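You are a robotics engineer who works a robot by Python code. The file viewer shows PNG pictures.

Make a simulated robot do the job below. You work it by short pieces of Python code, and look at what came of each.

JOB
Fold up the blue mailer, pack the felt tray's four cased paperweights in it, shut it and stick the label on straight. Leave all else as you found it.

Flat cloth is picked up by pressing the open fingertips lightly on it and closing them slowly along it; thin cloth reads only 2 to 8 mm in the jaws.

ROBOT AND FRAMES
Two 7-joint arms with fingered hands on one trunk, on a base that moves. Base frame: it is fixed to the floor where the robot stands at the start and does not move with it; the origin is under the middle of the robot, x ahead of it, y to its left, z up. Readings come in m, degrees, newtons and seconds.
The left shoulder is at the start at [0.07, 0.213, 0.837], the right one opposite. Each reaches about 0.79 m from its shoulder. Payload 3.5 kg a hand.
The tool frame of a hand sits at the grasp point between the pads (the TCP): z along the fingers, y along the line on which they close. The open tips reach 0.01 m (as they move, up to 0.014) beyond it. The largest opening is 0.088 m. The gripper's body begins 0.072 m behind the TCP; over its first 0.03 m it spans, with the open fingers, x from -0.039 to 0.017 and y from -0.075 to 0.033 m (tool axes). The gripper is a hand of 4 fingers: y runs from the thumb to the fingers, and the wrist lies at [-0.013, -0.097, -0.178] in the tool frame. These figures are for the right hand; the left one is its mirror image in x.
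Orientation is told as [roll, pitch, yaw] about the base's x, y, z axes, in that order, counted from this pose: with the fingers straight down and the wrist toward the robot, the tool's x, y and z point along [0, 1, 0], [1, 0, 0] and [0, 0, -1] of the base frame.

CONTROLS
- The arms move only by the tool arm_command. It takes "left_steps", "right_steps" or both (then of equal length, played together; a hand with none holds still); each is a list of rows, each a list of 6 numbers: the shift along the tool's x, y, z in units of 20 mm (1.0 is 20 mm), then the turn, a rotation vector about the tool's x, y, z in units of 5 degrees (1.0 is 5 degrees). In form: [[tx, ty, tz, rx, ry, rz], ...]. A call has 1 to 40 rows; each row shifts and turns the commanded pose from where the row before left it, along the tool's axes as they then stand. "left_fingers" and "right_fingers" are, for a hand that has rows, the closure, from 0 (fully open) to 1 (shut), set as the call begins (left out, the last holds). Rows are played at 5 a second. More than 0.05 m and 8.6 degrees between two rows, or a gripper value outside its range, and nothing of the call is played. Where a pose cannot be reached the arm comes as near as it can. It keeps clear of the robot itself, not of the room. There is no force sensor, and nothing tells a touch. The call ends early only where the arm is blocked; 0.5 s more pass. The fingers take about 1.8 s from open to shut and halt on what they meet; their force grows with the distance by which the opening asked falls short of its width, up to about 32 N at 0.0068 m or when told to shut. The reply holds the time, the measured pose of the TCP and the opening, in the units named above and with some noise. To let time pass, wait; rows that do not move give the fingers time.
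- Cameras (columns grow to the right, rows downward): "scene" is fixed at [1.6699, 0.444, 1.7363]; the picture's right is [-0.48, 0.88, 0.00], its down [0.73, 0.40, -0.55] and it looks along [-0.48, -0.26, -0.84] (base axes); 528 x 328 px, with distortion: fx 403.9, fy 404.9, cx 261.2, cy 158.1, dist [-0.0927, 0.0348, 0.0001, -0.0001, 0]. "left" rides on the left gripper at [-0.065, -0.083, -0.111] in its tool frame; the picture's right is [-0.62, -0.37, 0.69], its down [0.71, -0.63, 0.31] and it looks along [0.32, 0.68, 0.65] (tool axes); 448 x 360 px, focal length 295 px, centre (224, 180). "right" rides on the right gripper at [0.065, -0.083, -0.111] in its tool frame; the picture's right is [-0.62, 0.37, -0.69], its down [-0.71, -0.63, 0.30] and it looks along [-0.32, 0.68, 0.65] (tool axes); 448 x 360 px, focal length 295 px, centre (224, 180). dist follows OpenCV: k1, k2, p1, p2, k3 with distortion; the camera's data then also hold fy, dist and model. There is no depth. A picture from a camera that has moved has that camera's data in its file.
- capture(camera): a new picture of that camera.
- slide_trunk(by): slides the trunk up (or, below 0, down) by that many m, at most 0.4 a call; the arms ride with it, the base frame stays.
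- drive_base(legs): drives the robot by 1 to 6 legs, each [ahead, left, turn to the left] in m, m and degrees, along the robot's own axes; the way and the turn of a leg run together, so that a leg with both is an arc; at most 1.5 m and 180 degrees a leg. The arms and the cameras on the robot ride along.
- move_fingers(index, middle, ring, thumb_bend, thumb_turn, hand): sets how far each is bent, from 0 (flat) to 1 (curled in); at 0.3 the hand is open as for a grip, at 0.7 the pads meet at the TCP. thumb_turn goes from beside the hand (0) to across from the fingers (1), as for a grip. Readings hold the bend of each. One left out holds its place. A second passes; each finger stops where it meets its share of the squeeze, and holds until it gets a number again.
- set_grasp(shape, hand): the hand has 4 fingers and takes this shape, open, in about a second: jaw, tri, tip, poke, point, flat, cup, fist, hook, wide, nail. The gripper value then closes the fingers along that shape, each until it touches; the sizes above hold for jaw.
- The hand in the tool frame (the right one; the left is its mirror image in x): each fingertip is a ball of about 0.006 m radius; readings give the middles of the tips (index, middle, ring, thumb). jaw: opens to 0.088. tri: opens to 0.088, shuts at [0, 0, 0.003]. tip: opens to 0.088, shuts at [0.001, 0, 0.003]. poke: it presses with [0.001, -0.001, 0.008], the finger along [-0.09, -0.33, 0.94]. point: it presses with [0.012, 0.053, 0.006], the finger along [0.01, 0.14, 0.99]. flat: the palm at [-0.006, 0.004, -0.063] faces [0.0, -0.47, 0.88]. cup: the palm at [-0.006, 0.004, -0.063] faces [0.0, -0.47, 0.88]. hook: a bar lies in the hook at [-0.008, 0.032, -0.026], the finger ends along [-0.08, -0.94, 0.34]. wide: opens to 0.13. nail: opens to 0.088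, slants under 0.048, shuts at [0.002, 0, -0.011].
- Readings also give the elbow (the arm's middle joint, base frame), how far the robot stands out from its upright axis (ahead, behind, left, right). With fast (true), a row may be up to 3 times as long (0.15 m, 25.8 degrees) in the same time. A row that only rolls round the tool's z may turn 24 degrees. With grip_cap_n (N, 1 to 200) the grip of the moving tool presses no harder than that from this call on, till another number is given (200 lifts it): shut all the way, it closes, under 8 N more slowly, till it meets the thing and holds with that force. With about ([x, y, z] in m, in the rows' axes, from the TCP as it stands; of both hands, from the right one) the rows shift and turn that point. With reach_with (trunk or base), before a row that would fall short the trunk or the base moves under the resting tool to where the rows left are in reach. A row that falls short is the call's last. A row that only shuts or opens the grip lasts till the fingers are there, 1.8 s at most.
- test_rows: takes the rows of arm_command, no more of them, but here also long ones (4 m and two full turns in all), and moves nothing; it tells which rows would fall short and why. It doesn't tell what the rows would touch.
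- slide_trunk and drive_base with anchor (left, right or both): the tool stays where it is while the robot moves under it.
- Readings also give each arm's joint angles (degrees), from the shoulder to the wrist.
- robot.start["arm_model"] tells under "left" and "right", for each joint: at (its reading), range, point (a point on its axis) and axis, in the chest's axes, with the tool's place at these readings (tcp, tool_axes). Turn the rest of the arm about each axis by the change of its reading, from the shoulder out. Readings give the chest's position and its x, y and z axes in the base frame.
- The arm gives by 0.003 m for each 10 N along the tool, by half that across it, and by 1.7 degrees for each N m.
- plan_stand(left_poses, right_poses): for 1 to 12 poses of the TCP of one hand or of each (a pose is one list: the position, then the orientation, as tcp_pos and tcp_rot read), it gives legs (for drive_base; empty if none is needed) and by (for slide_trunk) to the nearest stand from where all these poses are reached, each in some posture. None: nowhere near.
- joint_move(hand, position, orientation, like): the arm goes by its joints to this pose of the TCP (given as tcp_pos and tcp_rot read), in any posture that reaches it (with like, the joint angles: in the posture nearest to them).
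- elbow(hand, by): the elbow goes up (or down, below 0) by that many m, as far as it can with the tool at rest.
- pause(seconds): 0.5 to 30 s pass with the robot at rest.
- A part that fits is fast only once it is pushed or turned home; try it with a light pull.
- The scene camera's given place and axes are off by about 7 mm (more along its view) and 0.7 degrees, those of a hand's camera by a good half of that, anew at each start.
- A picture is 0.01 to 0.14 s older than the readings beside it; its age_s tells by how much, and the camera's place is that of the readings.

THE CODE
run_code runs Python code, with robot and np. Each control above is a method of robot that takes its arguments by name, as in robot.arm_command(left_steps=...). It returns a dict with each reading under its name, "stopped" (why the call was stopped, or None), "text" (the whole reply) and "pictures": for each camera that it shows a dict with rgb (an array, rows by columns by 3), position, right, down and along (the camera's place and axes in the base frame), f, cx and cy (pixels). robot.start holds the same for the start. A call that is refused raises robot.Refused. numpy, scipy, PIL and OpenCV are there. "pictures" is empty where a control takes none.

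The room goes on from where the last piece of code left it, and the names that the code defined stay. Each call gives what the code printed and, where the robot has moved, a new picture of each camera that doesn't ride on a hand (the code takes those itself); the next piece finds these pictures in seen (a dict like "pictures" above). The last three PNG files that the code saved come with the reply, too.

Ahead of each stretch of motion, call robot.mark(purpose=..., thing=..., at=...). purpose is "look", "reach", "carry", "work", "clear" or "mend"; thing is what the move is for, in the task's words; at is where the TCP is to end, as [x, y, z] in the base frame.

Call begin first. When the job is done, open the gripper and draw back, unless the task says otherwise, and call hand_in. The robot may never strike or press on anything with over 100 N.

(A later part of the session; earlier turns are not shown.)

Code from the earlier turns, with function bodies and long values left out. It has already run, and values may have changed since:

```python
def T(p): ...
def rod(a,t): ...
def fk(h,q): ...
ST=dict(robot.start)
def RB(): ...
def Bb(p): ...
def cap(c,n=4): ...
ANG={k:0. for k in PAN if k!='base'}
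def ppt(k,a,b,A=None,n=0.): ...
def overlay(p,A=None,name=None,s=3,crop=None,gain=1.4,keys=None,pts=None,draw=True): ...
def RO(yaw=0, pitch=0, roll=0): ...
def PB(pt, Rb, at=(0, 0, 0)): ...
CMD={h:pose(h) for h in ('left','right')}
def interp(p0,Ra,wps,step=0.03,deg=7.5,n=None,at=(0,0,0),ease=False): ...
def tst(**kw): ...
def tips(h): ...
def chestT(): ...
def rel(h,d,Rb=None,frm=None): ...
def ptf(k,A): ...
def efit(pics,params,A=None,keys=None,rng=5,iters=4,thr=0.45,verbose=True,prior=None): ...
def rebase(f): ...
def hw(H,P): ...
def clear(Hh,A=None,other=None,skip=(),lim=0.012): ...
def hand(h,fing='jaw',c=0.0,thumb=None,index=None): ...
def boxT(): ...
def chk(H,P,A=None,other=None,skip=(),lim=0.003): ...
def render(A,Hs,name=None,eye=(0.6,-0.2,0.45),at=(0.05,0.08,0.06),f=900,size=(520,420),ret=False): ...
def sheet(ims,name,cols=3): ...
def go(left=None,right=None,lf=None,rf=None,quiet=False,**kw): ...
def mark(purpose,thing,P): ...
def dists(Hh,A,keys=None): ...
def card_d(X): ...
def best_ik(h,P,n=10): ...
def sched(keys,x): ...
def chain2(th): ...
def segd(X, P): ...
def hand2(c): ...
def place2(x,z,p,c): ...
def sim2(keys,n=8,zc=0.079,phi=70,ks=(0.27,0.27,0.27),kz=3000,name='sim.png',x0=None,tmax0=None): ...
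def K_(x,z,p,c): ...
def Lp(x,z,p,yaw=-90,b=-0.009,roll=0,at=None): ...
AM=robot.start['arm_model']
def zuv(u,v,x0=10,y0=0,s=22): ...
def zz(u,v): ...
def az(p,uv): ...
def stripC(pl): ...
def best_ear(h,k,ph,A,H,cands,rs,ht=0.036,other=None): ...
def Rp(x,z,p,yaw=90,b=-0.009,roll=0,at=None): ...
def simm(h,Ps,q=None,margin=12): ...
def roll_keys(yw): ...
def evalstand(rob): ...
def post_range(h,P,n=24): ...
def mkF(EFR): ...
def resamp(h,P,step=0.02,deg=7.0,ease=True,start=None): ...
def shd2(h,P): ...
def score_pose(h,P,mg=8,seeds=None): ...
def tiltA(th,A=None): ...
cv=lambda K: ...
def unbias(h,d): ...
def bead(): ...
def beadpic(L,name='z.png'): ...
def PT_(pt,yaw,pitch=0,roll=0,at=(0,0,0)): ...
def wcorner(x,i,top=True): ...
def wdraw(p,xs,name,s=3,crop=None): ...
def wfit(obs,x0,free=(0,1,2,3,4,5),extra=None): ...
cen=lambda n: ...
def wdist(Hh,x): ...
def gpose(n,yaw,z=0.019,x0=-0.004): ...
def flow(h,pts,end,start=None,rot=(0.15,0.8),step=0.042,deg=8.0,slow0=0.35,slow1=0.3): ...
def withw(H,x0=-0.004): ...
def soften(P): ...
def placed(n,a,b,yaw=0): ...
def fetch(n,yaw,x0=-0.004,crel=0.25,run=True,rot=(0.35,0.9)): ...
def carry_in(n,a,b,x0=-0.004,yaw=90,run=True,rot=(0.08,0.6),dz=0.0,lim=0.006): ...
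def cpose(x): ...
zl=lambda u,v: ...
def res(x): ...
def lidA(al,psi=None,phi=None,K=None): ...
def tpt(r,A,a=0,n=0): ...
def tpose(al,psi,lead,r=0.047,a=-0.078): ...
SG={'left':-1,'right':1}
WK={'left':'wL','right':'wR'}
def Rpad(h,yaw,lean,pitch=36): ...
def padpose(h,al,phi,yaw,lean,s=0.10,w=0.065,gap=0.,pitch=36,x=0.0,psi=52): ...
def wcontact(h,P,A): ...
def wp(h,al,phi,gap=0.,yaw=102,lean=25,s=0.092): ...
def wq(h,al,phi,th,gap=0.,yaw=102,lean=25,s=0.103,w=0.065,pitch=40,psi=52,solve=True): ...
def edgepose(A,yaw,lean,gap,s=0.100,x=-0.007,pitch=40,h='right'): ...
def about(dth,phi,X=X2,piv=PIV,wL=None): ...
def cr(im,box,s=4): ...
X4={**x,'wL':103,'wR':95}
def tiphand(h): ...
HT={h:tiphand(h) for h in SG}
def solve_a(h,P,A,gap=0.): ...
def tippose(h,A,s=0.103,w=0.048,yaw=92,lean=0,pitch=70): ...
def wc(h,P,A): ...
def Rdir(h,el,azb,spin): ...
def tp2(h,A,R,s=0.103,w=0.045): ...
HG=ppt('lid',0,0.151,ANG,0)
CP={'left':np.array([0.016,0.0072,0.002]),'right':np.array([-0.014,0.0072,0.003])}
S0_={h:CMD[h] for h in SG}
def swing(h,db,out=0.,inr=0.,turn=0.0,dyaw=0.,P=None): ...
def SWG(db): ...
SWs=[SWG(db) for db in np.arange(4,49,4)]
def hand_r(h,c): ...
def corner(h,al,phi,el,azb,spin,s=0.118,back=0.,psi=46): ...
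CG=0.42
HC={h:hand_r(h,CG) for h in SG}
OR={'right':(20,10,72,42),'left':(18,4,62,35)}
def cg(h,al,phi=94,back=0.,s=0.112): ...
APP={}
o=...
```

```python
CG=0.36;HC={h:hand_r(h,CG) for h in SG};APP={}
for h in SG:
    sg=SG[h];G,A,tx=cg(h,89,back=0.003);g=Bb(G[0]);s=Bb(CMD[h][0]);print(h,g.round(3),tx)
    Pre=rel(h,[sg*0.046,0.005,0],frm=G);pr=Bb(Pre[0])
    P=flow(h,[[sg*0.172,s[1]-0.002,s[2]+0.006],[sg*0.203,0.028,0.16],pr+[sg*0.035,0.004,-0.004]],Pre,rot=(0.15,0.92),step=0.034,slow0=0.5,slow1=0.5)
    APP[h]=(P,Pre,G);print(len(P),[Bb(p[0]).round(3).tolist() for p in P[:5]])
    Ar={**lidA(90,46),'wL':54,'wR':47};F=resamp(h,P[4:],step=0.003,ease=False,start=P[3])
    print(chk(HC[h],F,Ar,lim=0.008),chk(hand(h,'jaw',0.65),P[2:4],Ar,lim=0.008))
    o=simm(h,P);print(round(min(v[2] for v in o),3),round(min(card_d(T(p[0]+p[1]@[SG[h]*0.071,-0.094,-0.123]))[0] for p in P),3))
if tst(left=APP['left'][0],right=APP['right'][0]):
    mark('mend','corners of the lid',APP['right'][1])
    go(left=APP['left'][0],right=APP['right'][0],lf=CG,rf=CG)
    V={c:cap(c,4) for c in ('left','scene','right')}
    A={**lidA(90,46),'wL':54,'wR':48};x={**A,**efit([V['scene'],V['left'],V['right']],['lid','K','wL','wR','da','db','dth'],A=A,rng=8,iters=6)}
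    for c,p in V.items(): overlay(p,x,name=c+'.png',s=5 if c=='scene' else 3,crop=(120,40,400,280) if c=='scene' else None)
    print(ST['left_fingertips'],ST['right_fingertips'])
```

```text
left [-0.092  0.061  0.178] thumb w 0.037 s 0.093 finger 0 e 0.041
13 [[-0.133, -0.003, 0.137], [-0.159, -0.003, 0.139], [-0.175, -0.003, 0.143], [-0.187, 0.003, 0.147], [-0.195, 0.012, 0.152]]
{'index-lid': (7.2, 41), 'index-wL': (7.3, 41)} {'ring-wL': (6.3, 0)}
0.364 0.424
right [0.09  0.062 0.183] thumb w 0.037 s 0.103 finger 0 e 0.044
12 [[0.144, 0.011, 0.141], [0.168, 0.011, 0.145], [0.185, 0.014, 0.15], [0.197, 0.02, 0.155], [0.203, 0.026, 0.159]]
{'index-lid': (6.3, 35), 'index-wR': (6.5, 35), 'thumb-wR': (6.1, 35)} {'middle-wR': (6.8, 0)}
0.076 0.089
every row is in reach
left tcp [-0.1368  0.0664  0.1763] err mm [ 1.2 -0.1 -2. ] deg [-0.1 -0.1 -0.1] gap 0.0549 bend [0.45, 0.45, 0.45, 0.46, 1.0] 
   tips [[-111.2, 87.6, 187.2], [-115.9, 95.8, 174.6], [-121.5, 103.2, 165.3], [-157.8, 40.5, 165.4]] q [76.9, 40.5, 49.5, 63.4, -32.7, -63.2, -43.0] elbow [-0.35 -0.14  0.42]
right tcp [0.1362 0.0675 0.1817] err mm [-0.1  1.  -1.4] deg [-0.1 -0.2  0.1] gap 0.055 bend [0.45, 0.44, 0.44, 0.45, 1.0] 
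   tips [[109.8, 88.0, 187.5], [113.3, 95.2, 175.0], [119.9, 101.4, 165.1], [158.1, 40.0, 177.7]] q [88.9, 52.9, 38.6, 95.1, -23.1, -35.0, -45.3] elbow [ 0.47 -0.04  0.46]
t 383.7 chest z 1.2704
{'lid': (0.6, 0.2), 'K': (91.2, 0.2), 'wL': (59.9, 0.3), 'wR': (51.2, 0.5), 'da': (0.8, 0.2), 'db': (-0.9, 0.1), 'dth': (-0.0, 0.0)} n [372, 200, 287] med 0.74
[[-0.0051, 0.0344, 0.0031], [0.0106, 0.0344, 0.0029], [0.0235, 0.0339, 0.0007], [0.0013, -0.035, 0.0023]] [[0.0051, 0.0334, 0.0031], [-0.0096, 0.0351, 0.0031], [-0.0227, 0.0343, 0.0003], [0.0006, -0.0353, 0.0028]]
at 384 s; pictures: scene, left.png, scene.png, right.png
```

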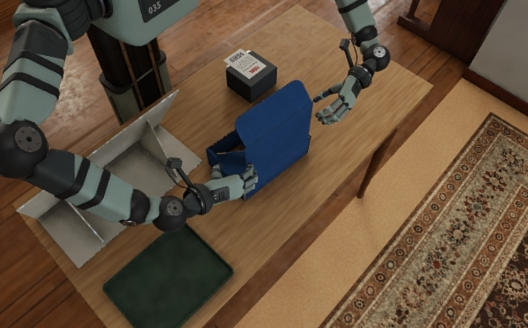

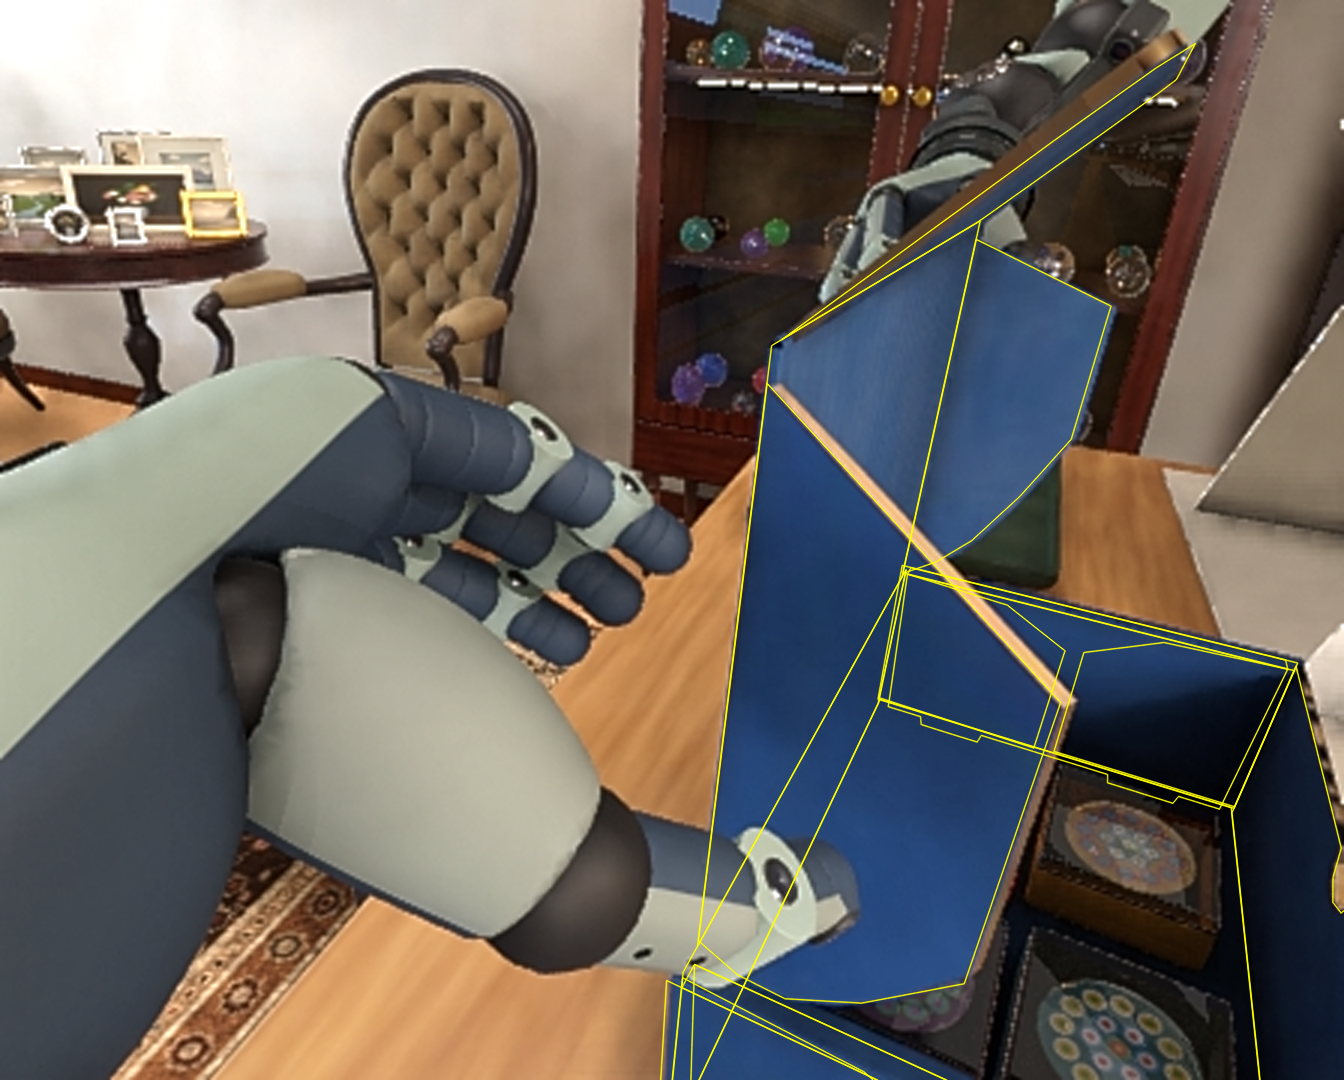

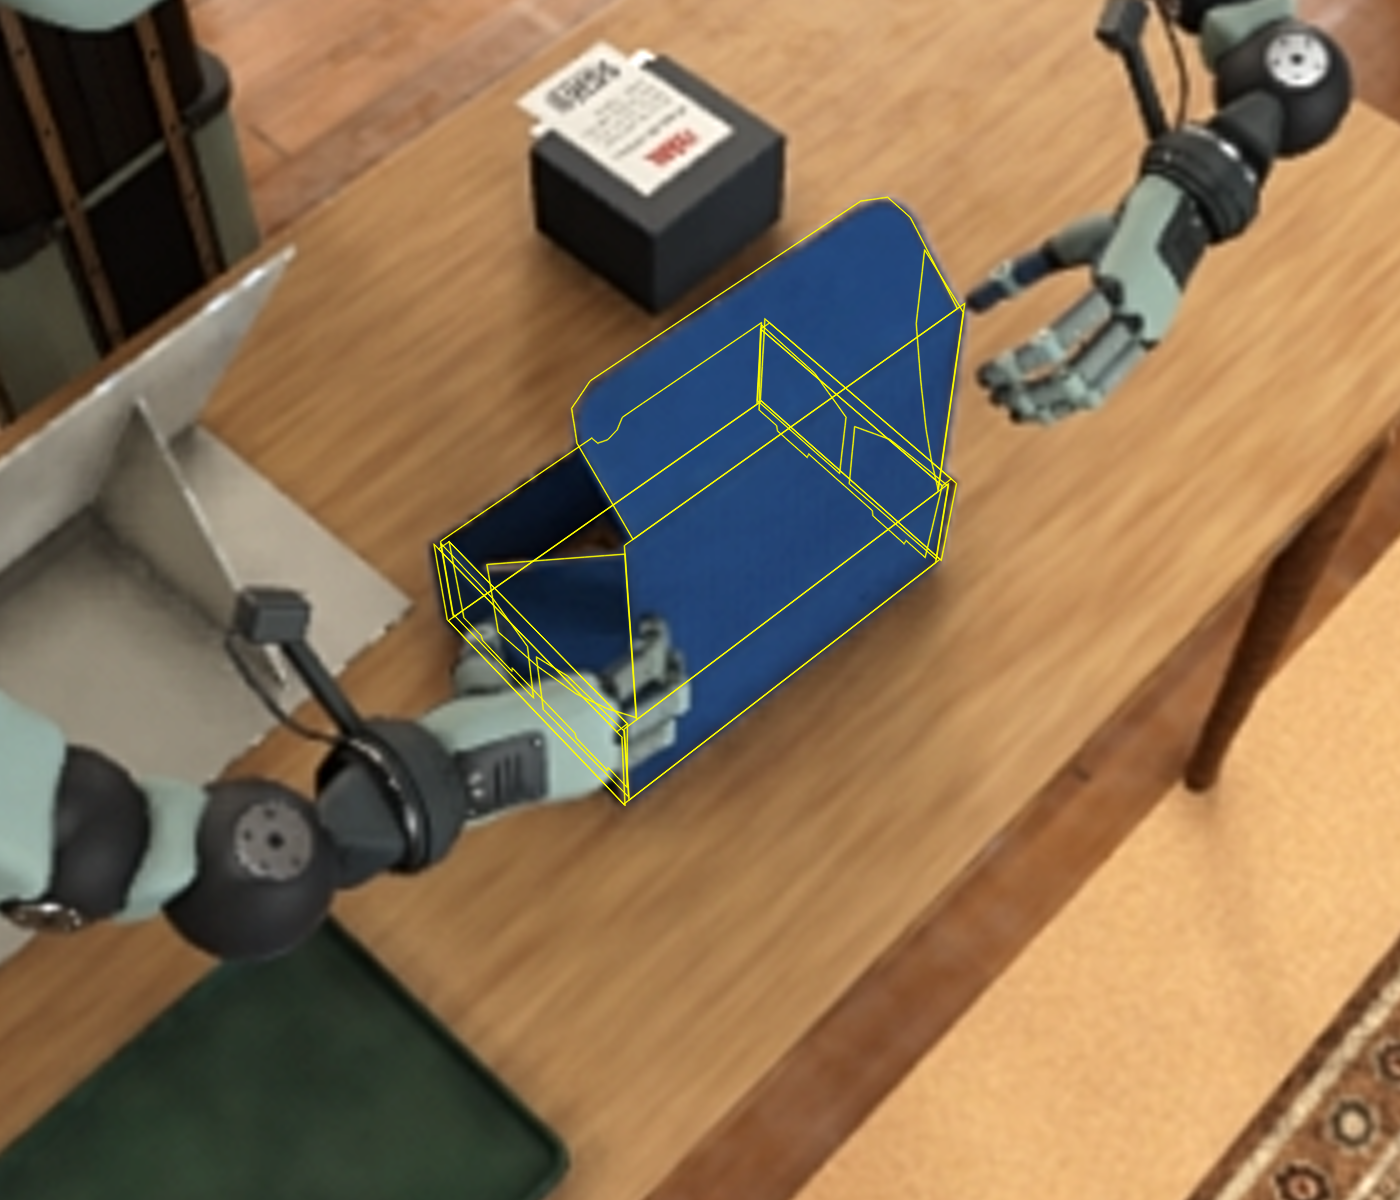

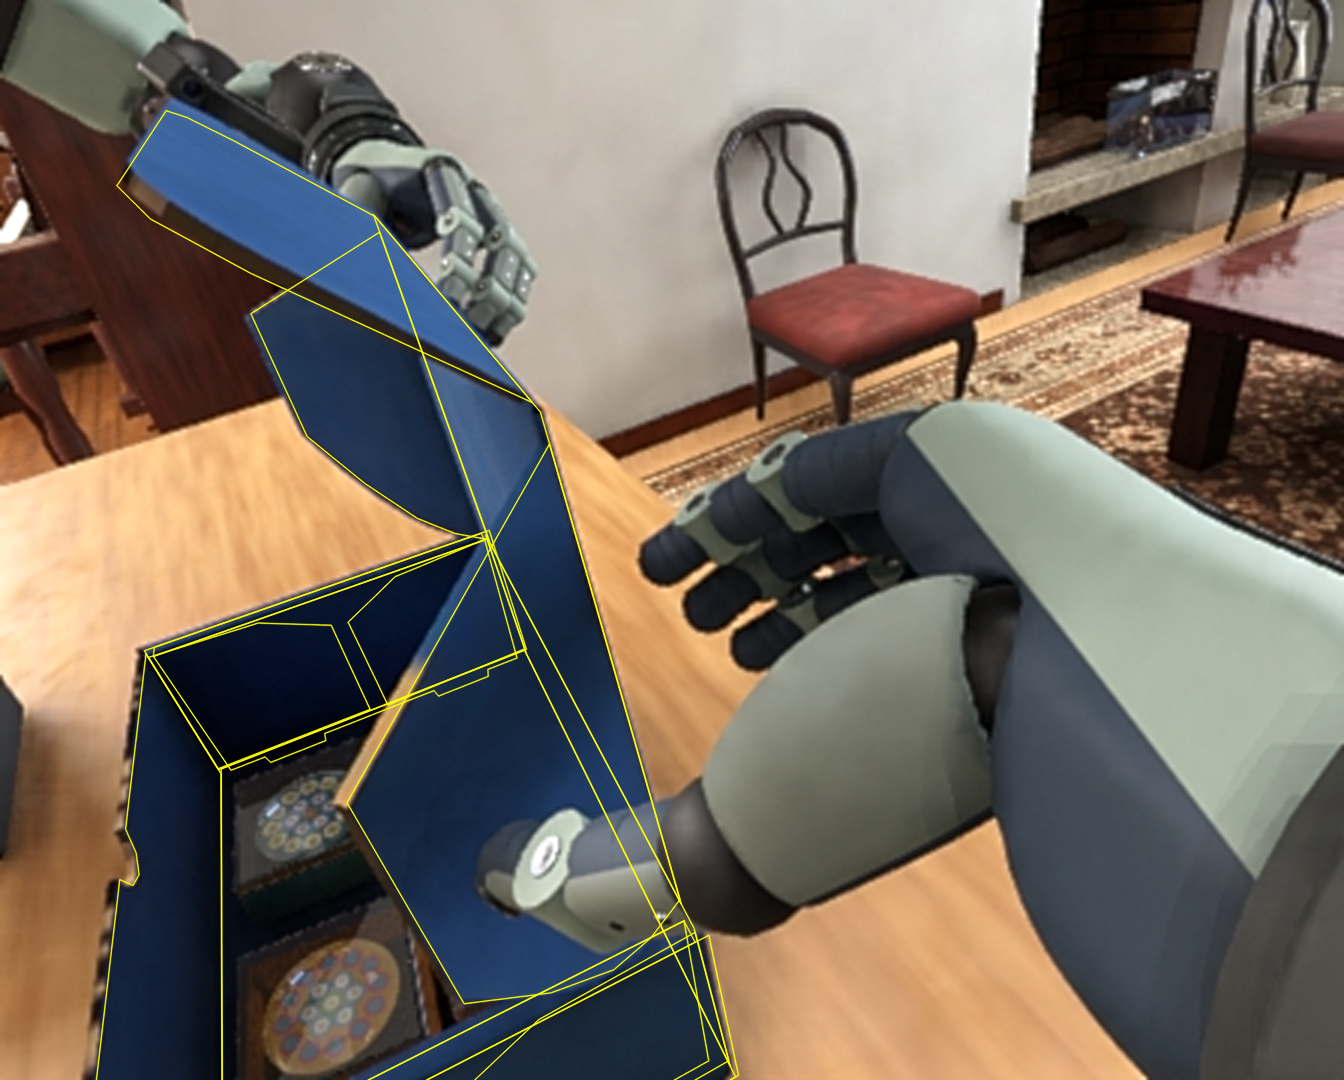

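```python
ANG.update(K=91.2,lid=0.6,wL=60,wR=51)
PP={}
for h in SG:
    G=cg(h,88,phi=95,back=0.002)[0]
    PP[h]=interp(*CMD[h],[G],n=6,ease=True)+interp(*G,[cg(h,82,phi=95)[0],cg(h,75,phi=95)[0]],n=3)
robot.mark(purpose='work',thing='lid and wings of the mailer',at=[round(float(v),4) for v in cg('right',42)[0][0]])
go(left=PP['left'],right=PP['right'])
V={c:cap(c,4) for c in ('left','scene','right')}
A=lidA(75,46,95);x={**A,**efit([V['scene'],V['left'],V['right']],['lid','K','wL','wR','da','db','dth'],A=A,rng=8,iters=6)}
for c,p in V.items(): overlay(p,x,name=c+'.png',s=5 if c=='scene' else 3,crop=(120,40,400,280) if c=='scene' else None)
```

```text
left tcp [-0.0887  0.0322  0.1729] err mm [ 1.4 -1.6 -0.7] deg [ 0.3 -0.4 -0.2] gap 0.0543 bend [0.45, 0.46, 0.5, 0.44, 0.99] 
   tips [[-63.4, 50.3, 186.3], [-68.3, 59.1, 174.6], [-75.6, 65.9, 166.2], [-107.5, 8.9, 159.2]] q [83.1, 40.6, 39.5, 79.2, -35.4, -50.4, -53.7] elbow [-0.35 -0.14  0.44]
right tcp [0.0895 0.0351 0.1765] err mm [ 1.1  1.5 -1.3] deg [-0.1  0.1  0.2] gap 0.0563 bend [0.44, 0.44, 0.44, 0.45, 0.99] 
   tips [[61.3, 54.6, 185.8], [65.1, 62.2, 174.0], [71.1, 70.0, 164.9], [112.1, 9.9, 169.2]] q [87.7, 48.4, 37.6, 101.9, -26.0, -25.4, -54.6] elbow [ 0.45 -0.03  0.46]
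t 385.9 chest z 1.2705
{'lid': (8.0, 0.2), 'K': (92.0, 0.2), 'wL': (96.0, 0.4), 'wR': (91.0, 0.4), 'da': (1.7, 0.2), 'db': (-8.3, 0.1), 'dth': (0.9, 0.1)} n [316, 146, 196] med 0.72
at 386 s; pictures: scene, left.png, scene.png, right.png
```

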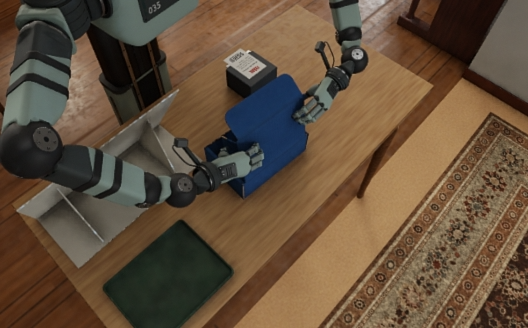

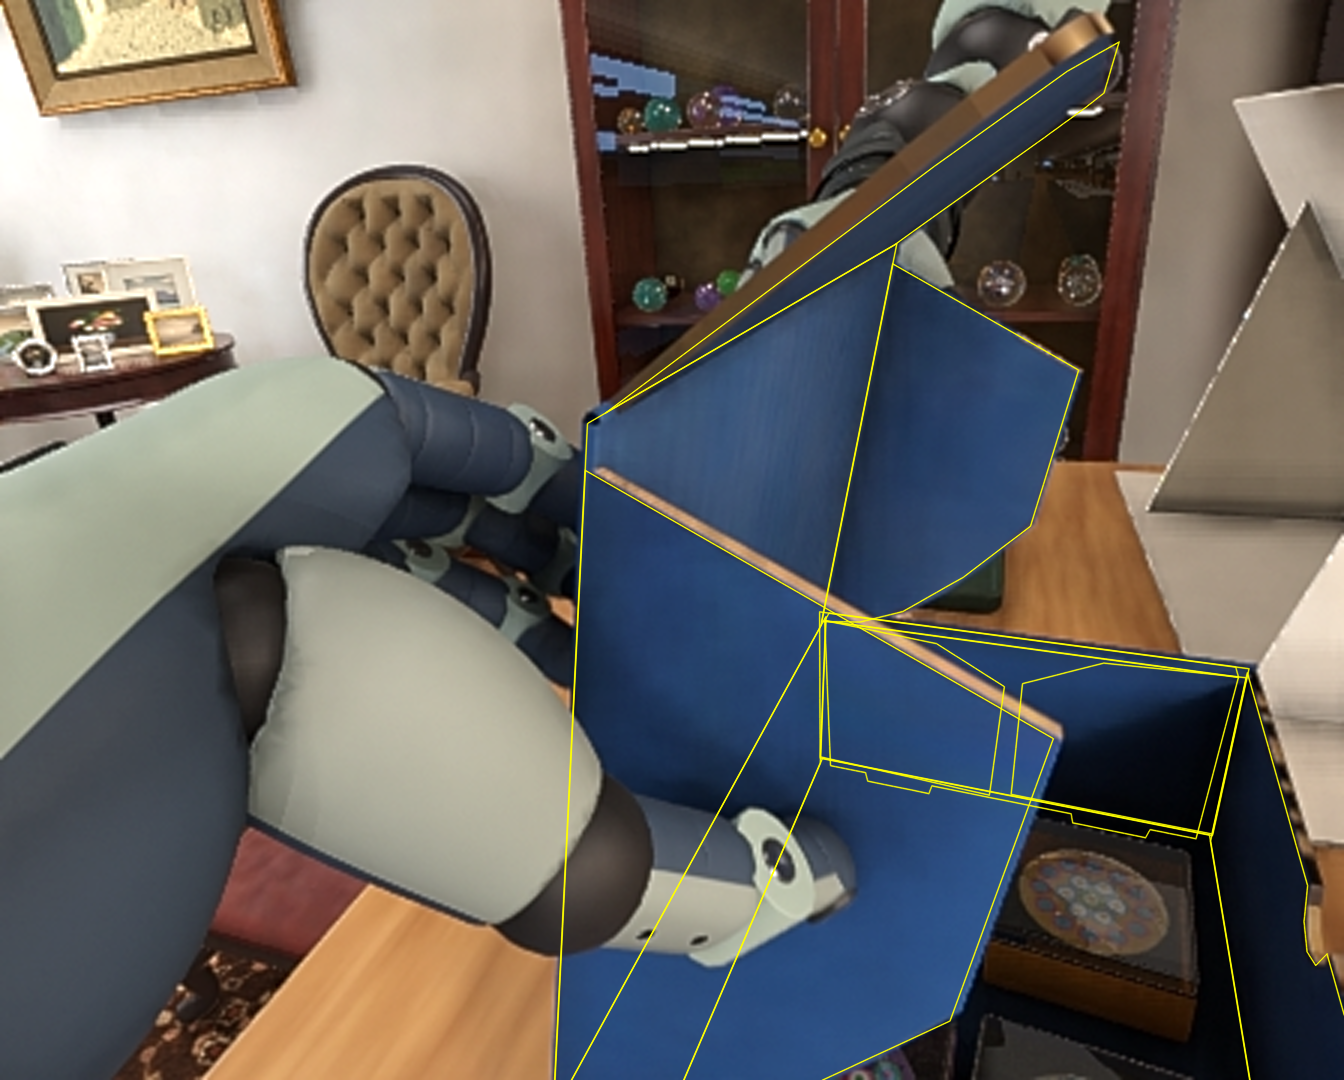

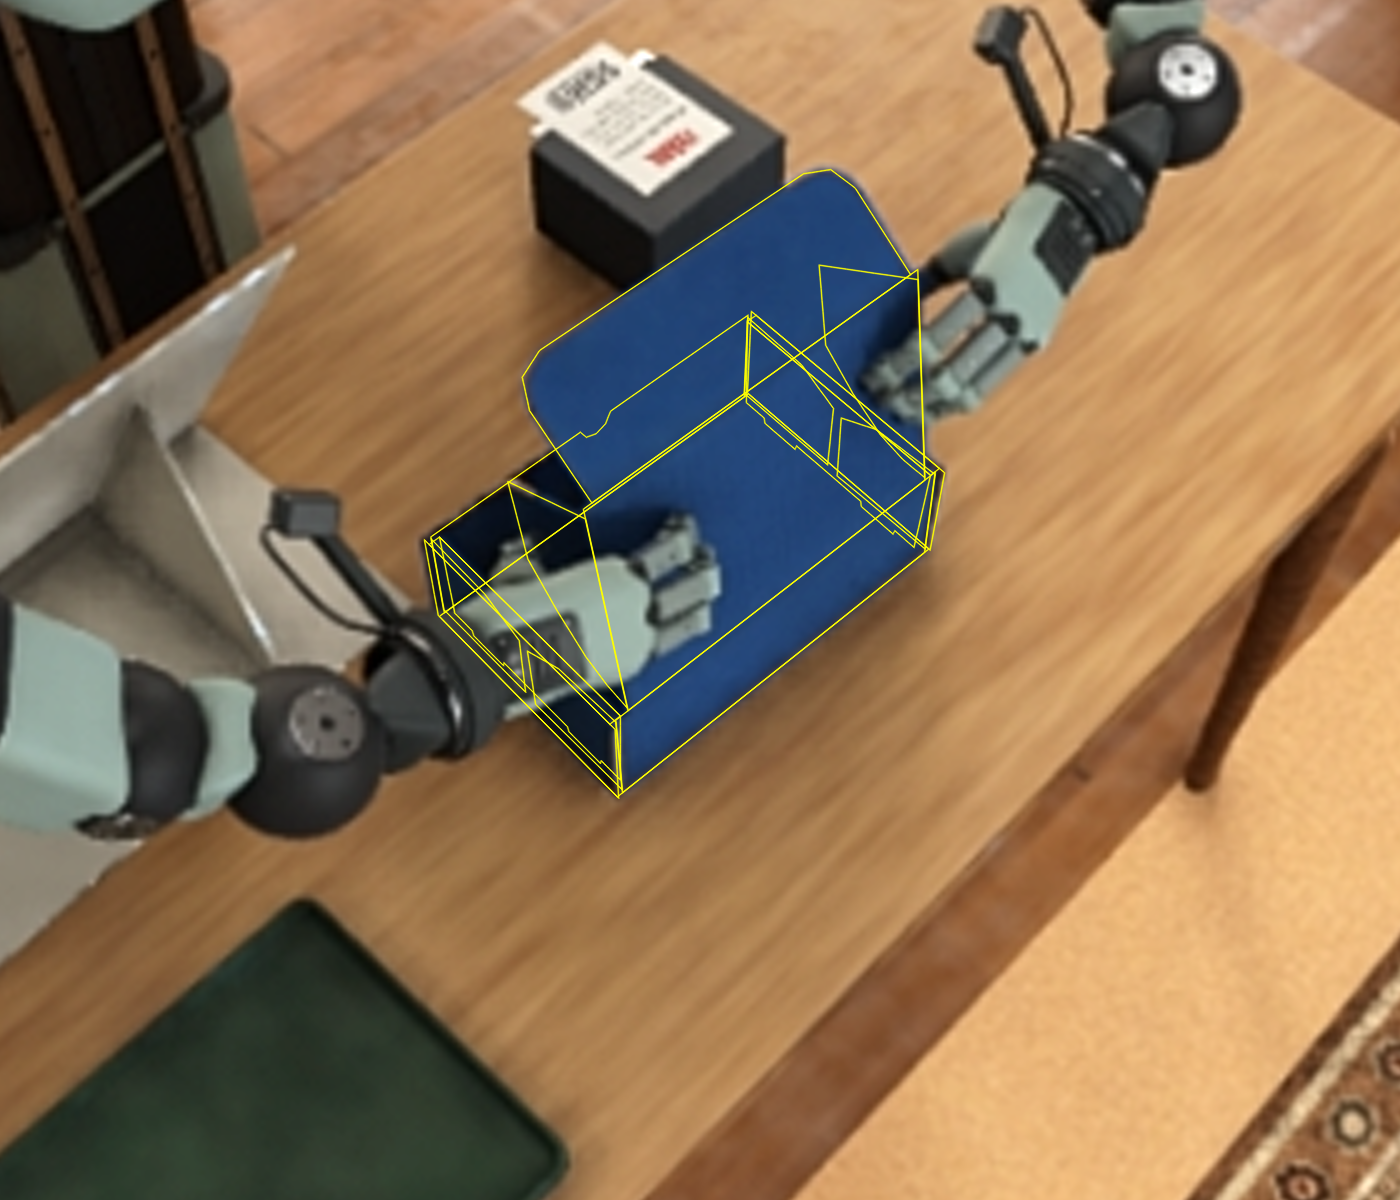

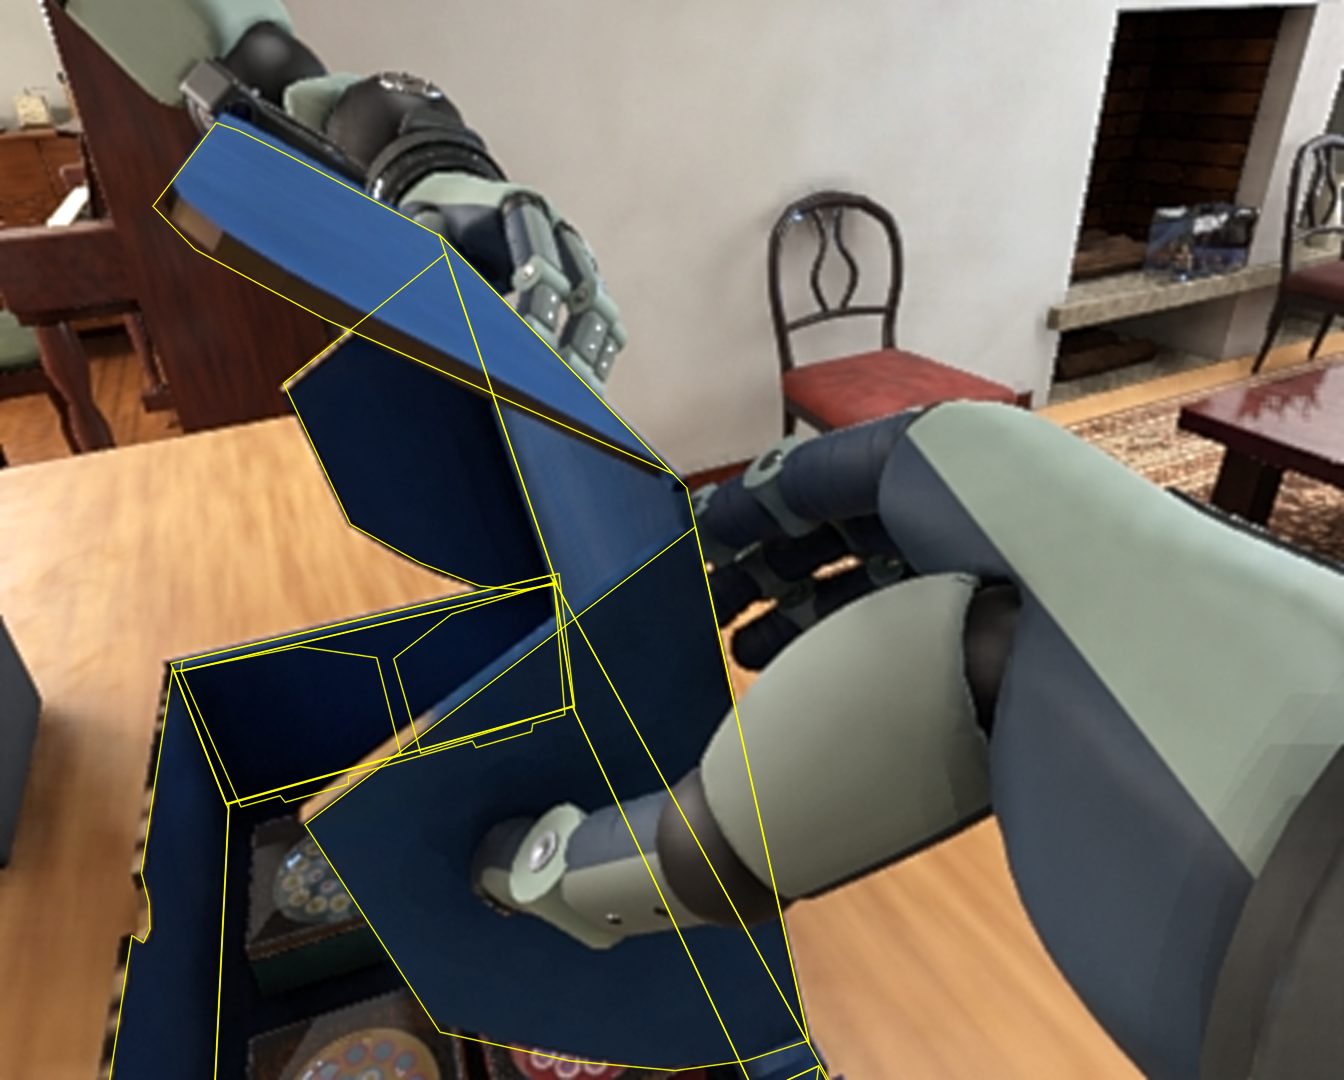

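```python
rebase({k:x[k] for k in ('da','db','dth')});ANG.update(K=92,lid=8,wL=96,wR=92);print(boxT())
for h in SG:
    Rl,tl=ptf('lid',ANG);q=(tips(h)-tl)@Rl;print(h,'s',(q[:,1]-0.151).round(3),'n',q[:,2].round(4),Bb(CMD[h][0]).round(4),Bb(cg(h,80,95,s=0.112)[0][0]).round(4))
PHI={'left':95.5,'right':96.5}
PP={h:interp(*CMD[h],[cg(h,al,PHI[h],s=s)[0] for al,s in ((76,0.107),(70,0.1035),(62,0.101))],n=5) for h in SG}
go(left=PP['left'],right=PP['right'])
V={c:cap(c,4) for c in ('left','scene','right')}
A=lidA(63,46,95);x={**A,**efit([V['scene'],V['left'],V['right']],['lid','K','wL','wR','da','db','dth'],A=A,rng=8,iters=6)}
for c,p in V.items(): overlay(p,x,name=c+'.png',s=5 if c=='scene' else 3,crop=(120,40,400,280) if c=='scene' else None)
```

```text
(np.float64(0.5994), np.float64(0.3773), np.float64(-4.3))
left s [0.111 0.098 0.088 0.091] n [-0.0043 -0.0109 -0.0163  0.0406] [-0.0912  0.0434  0.1736] [-0.0905  0.0414  0.176 ]
right s [0.11  0.097 0.087 0.101] n [-0.0065 -0.012  -0.018   0.041 ] [0.0873 0.0406 0.1778] [0.0888 0.0413 0.1805]
left tcp [-0.0891  0.0158  0.1543] err mm [-0.  -0.6  0.6] deg [0.1 0.  0.1] gap 0.0493 bend [0.47, 0.49, 0.53, 0.47, 1.0] 
   tips [[-64.8, 29.8, 168.8], [-69.2, 39.3, 157.6], [-76.7, 47.1, 150.0], [-109.4, -4.3, 138.7]] q [82.2, 41.4, 35.1, 83.1, -39.0, -47.3, -63.5] elbow [-0.36 -0.14  0.44]
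right tcp [0.089  0.0172 0.1552] err mm [ 2.3  1.  -2.1] deg [-0.3 -0.3 -0.1] gap 0.0512 bend [0.46, 0.48, 0.52, 0.47, 1.0] 
   tips [[61.8, 31.4, 166.1], [67.6, 40.0, 155.1], [75.3, 47.7, 145.3], [110.1, -4.0, 144.5]] q [84.9, 47.4, 35.1, 103.3, -29.7, -24.0, -65.4] elbow [ 0.45 -0.02  0.45]
t 387.7 chest z 1.2704
{'lid': (27.4, 0.1), 'K': (91.8, 0.1), 'wL': (95.1, 0.4), 'wR': (92.8, 0.3), 'da': (-0.3, 0.2), 'db': (-0.2, 0.1), 'dth': (-0.1, 0.0)} n [326, 178, 243] med 0.7
at 388 s; pictures: scene, left.png, scene.png, right.png
```

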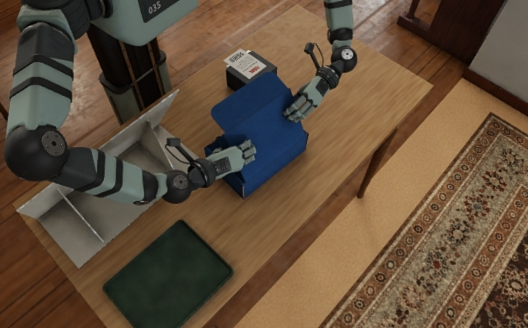

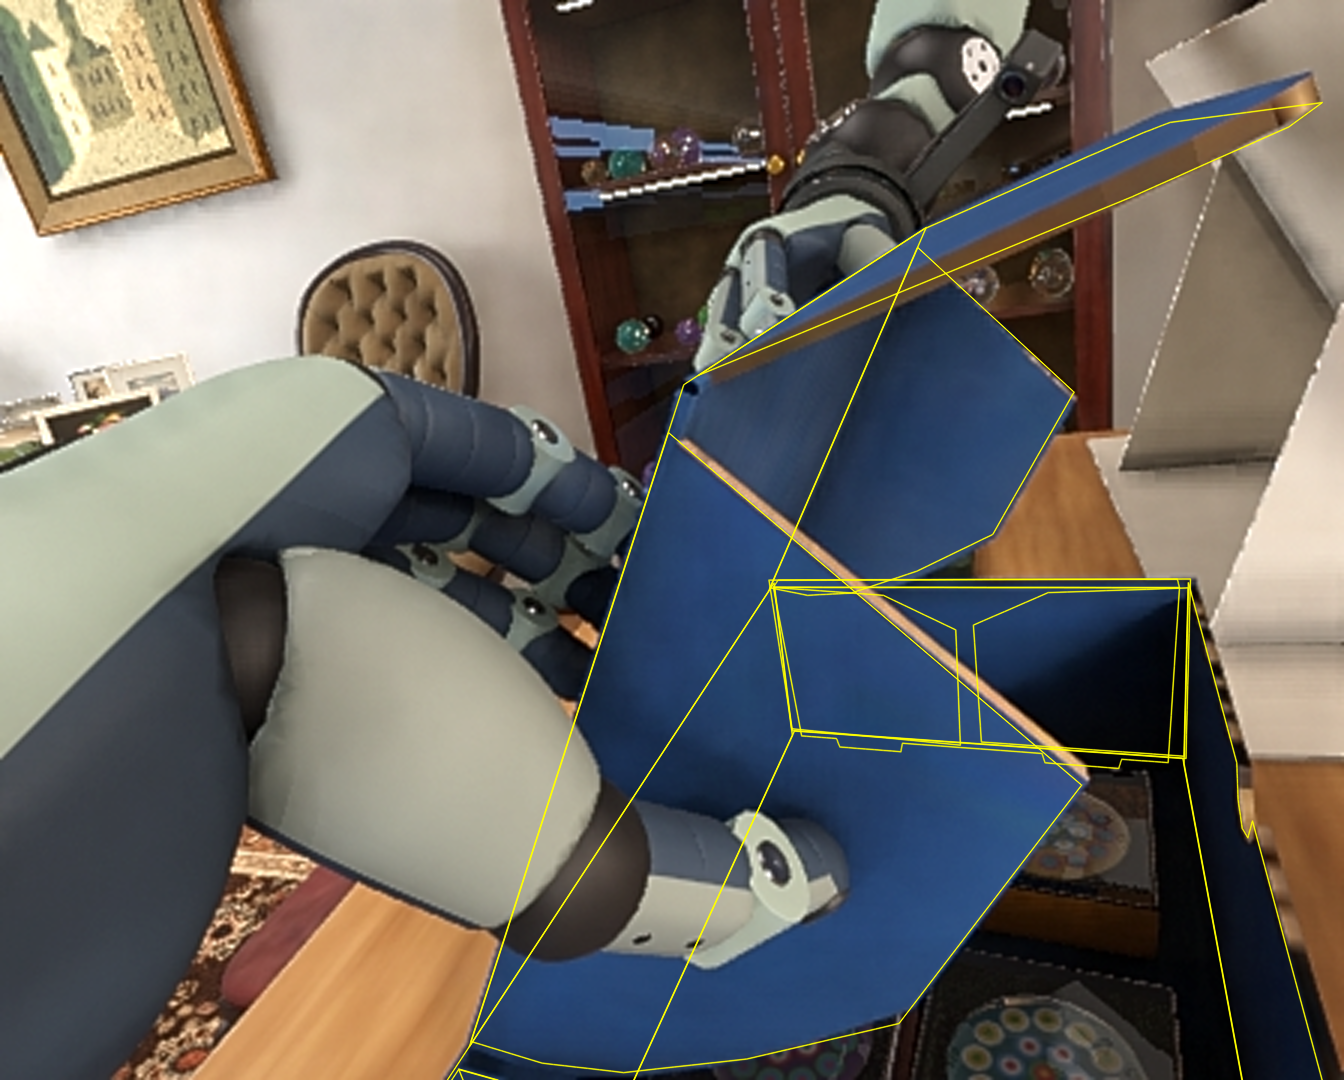

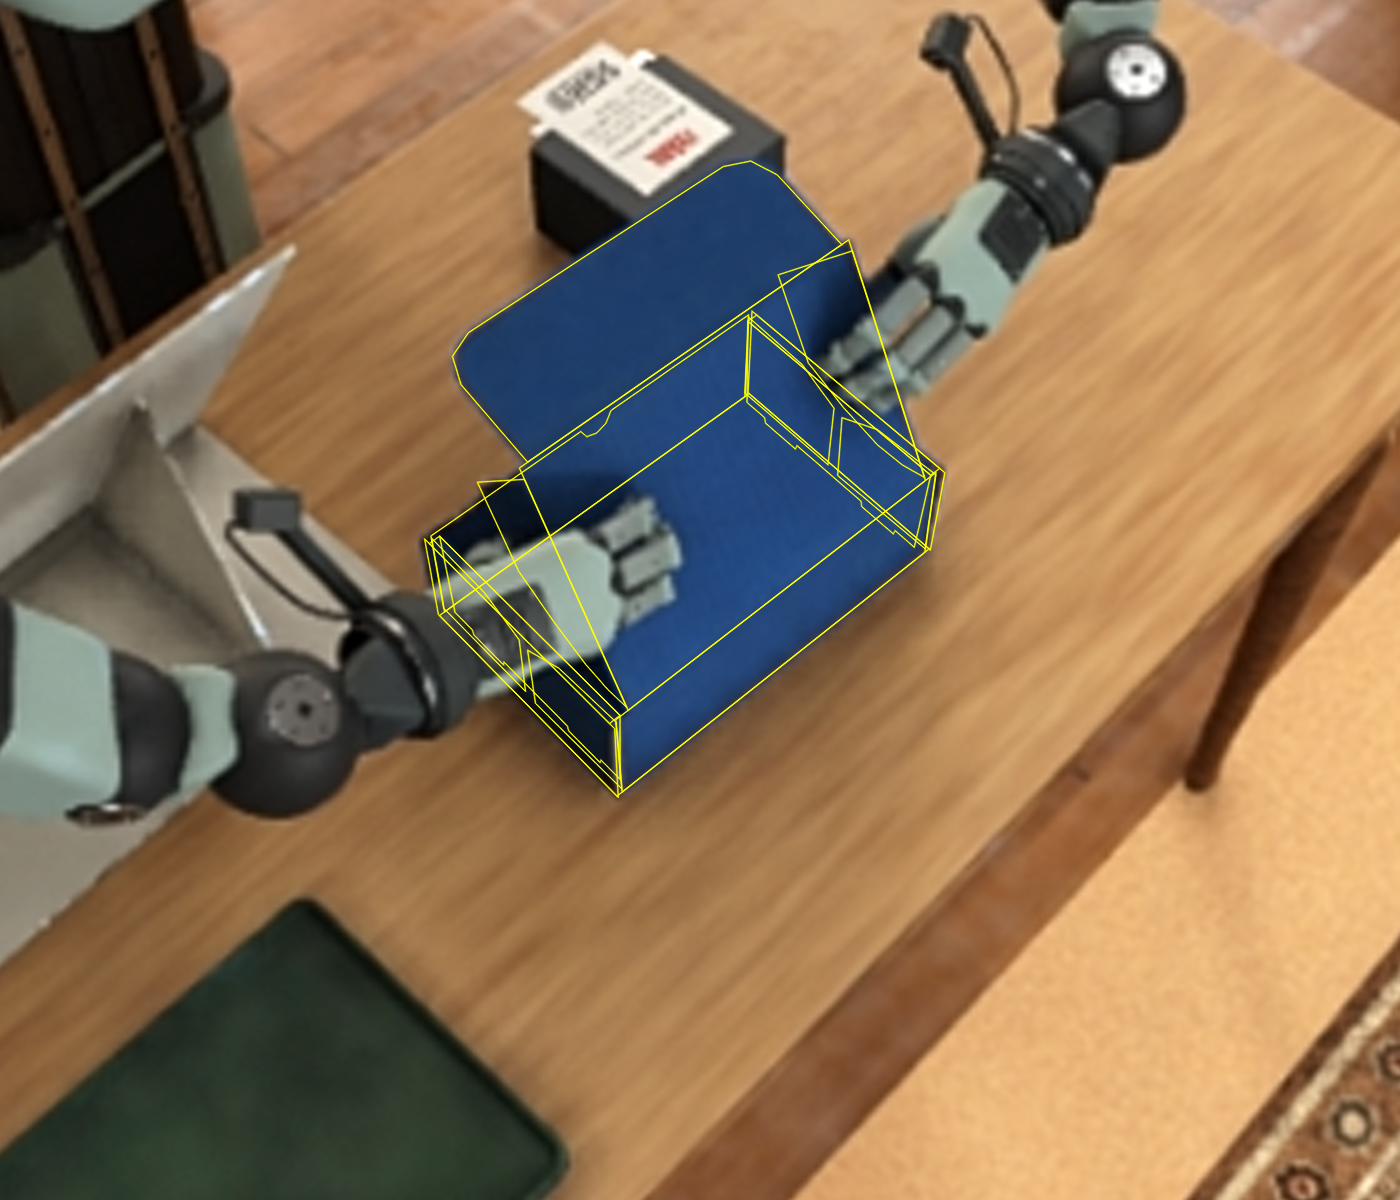

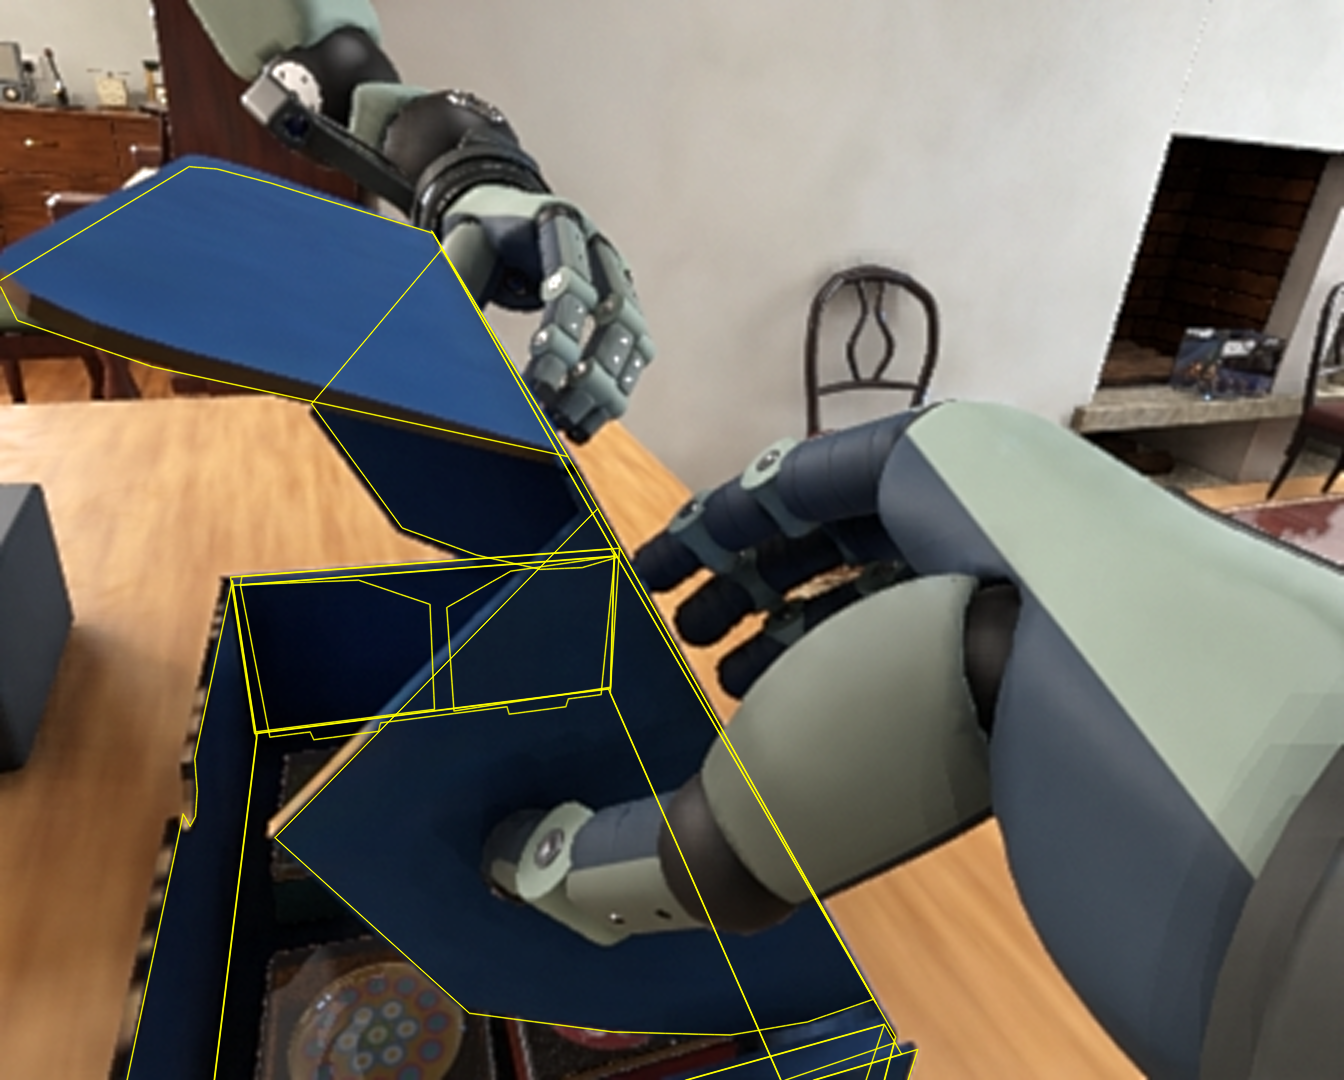

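```python
rebase({k:x[k] for k in ('da','db','dth')});ANG.update(K=91.8,lid=27.4,wL=95,wR=93)
print(T(chestT()[0]+chestT()[1]@fk('left',np.array(ST['left_joint angles']))[2][1]),np.array(AM['left']['range']).tolist())
for pt in ((0.02,-0.085,0.10),(-0.04,-0.085,0.10),(0.02,-0.09,0.19)):
  for yaw in (0,-15,-30,-45):
    row_=[]
    for pitch,roll in ((10,0),(30,0),(45,0),(10,-30),(30,-30),(45,-30)):
        P=PB(pt,RO(yaw,pitch,roll));b=best_ik('left',P,n=6);row_.append(None if b is None else (b[0],float(b[2][2])))
    print(pt,yaw,row_)
```

```text
[0.43077843 0.06132358 0.49365756] [[-66.0, 170.0], [-23.0, 147.0], [-147.0, 147.0], [2.0, 144.0], [-84.0, 84.0], [-115.0, 115.0], [-172.0, 172.0]]
(0.02, -0.085, 0.1) 0 [(4, 0.42), None, None, (14, 0.31), (9, 0.25), (2, 0.25)]
(0.02, -0.085, 0.1) -15 [None, (2, 0.39), (2, 0.23), (16, 0.37), (15, 0.32), (30, 0.27)]
(0.02, -0.085, 0.1) -30 [(12, 0.35), (2, 0.26), (2, 0.26), (20, 0.42), (28, 0.36), (33, 0.31)]
(0.02, -0.085, 0.1) -45 [(12, 0.43), (17, 0.35), (11, 0.31), (25, 0.45), (33, 0.39), (28, 0.35)]
(-0.04, -0.085, 0.1) 0 [None, None, None, (13, 0.36), (11, 0.28), (7, 0.28)]
(-0.04, -0.085, 0.1) -15 [None, (2, 0.27), (8, 0.26), (16, 0.41), (24, 0.35), (14, 0.29)]
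(-0.04, -0.085, 0.1) -30 [(9, 0.39), (6, 0.29), (13, 0.29), (20, 0.45), (29, 0.39), (34, 0.31)]
(-0.04, -0.085, 0.1) -45 [(11, 0.45), (19, 0.38), (22, 0.34), (27, 0.34), (35, 0.41), (27, 0.36)]
(0.02, -0.09, 0.19) 0 [None, None, None, None, (2, 0.27), (8, 0.27)]
(0.02, -0.09, 0.19) -15 [None, None, None, None, (3, 0.35), (10, 0.28)]
(0.02, -0.09, 0.19) -30 [None, None, None, (3, 0.5), (7, 0.42), (15, 0.38)]
(0.02, -0.09, 0.19) -45 [None, None, (8, 0.35), (11, 0.31), (14, 0.47), (22, 0.42)]
at 388 s; pictures: none, as the robot has not moved
```

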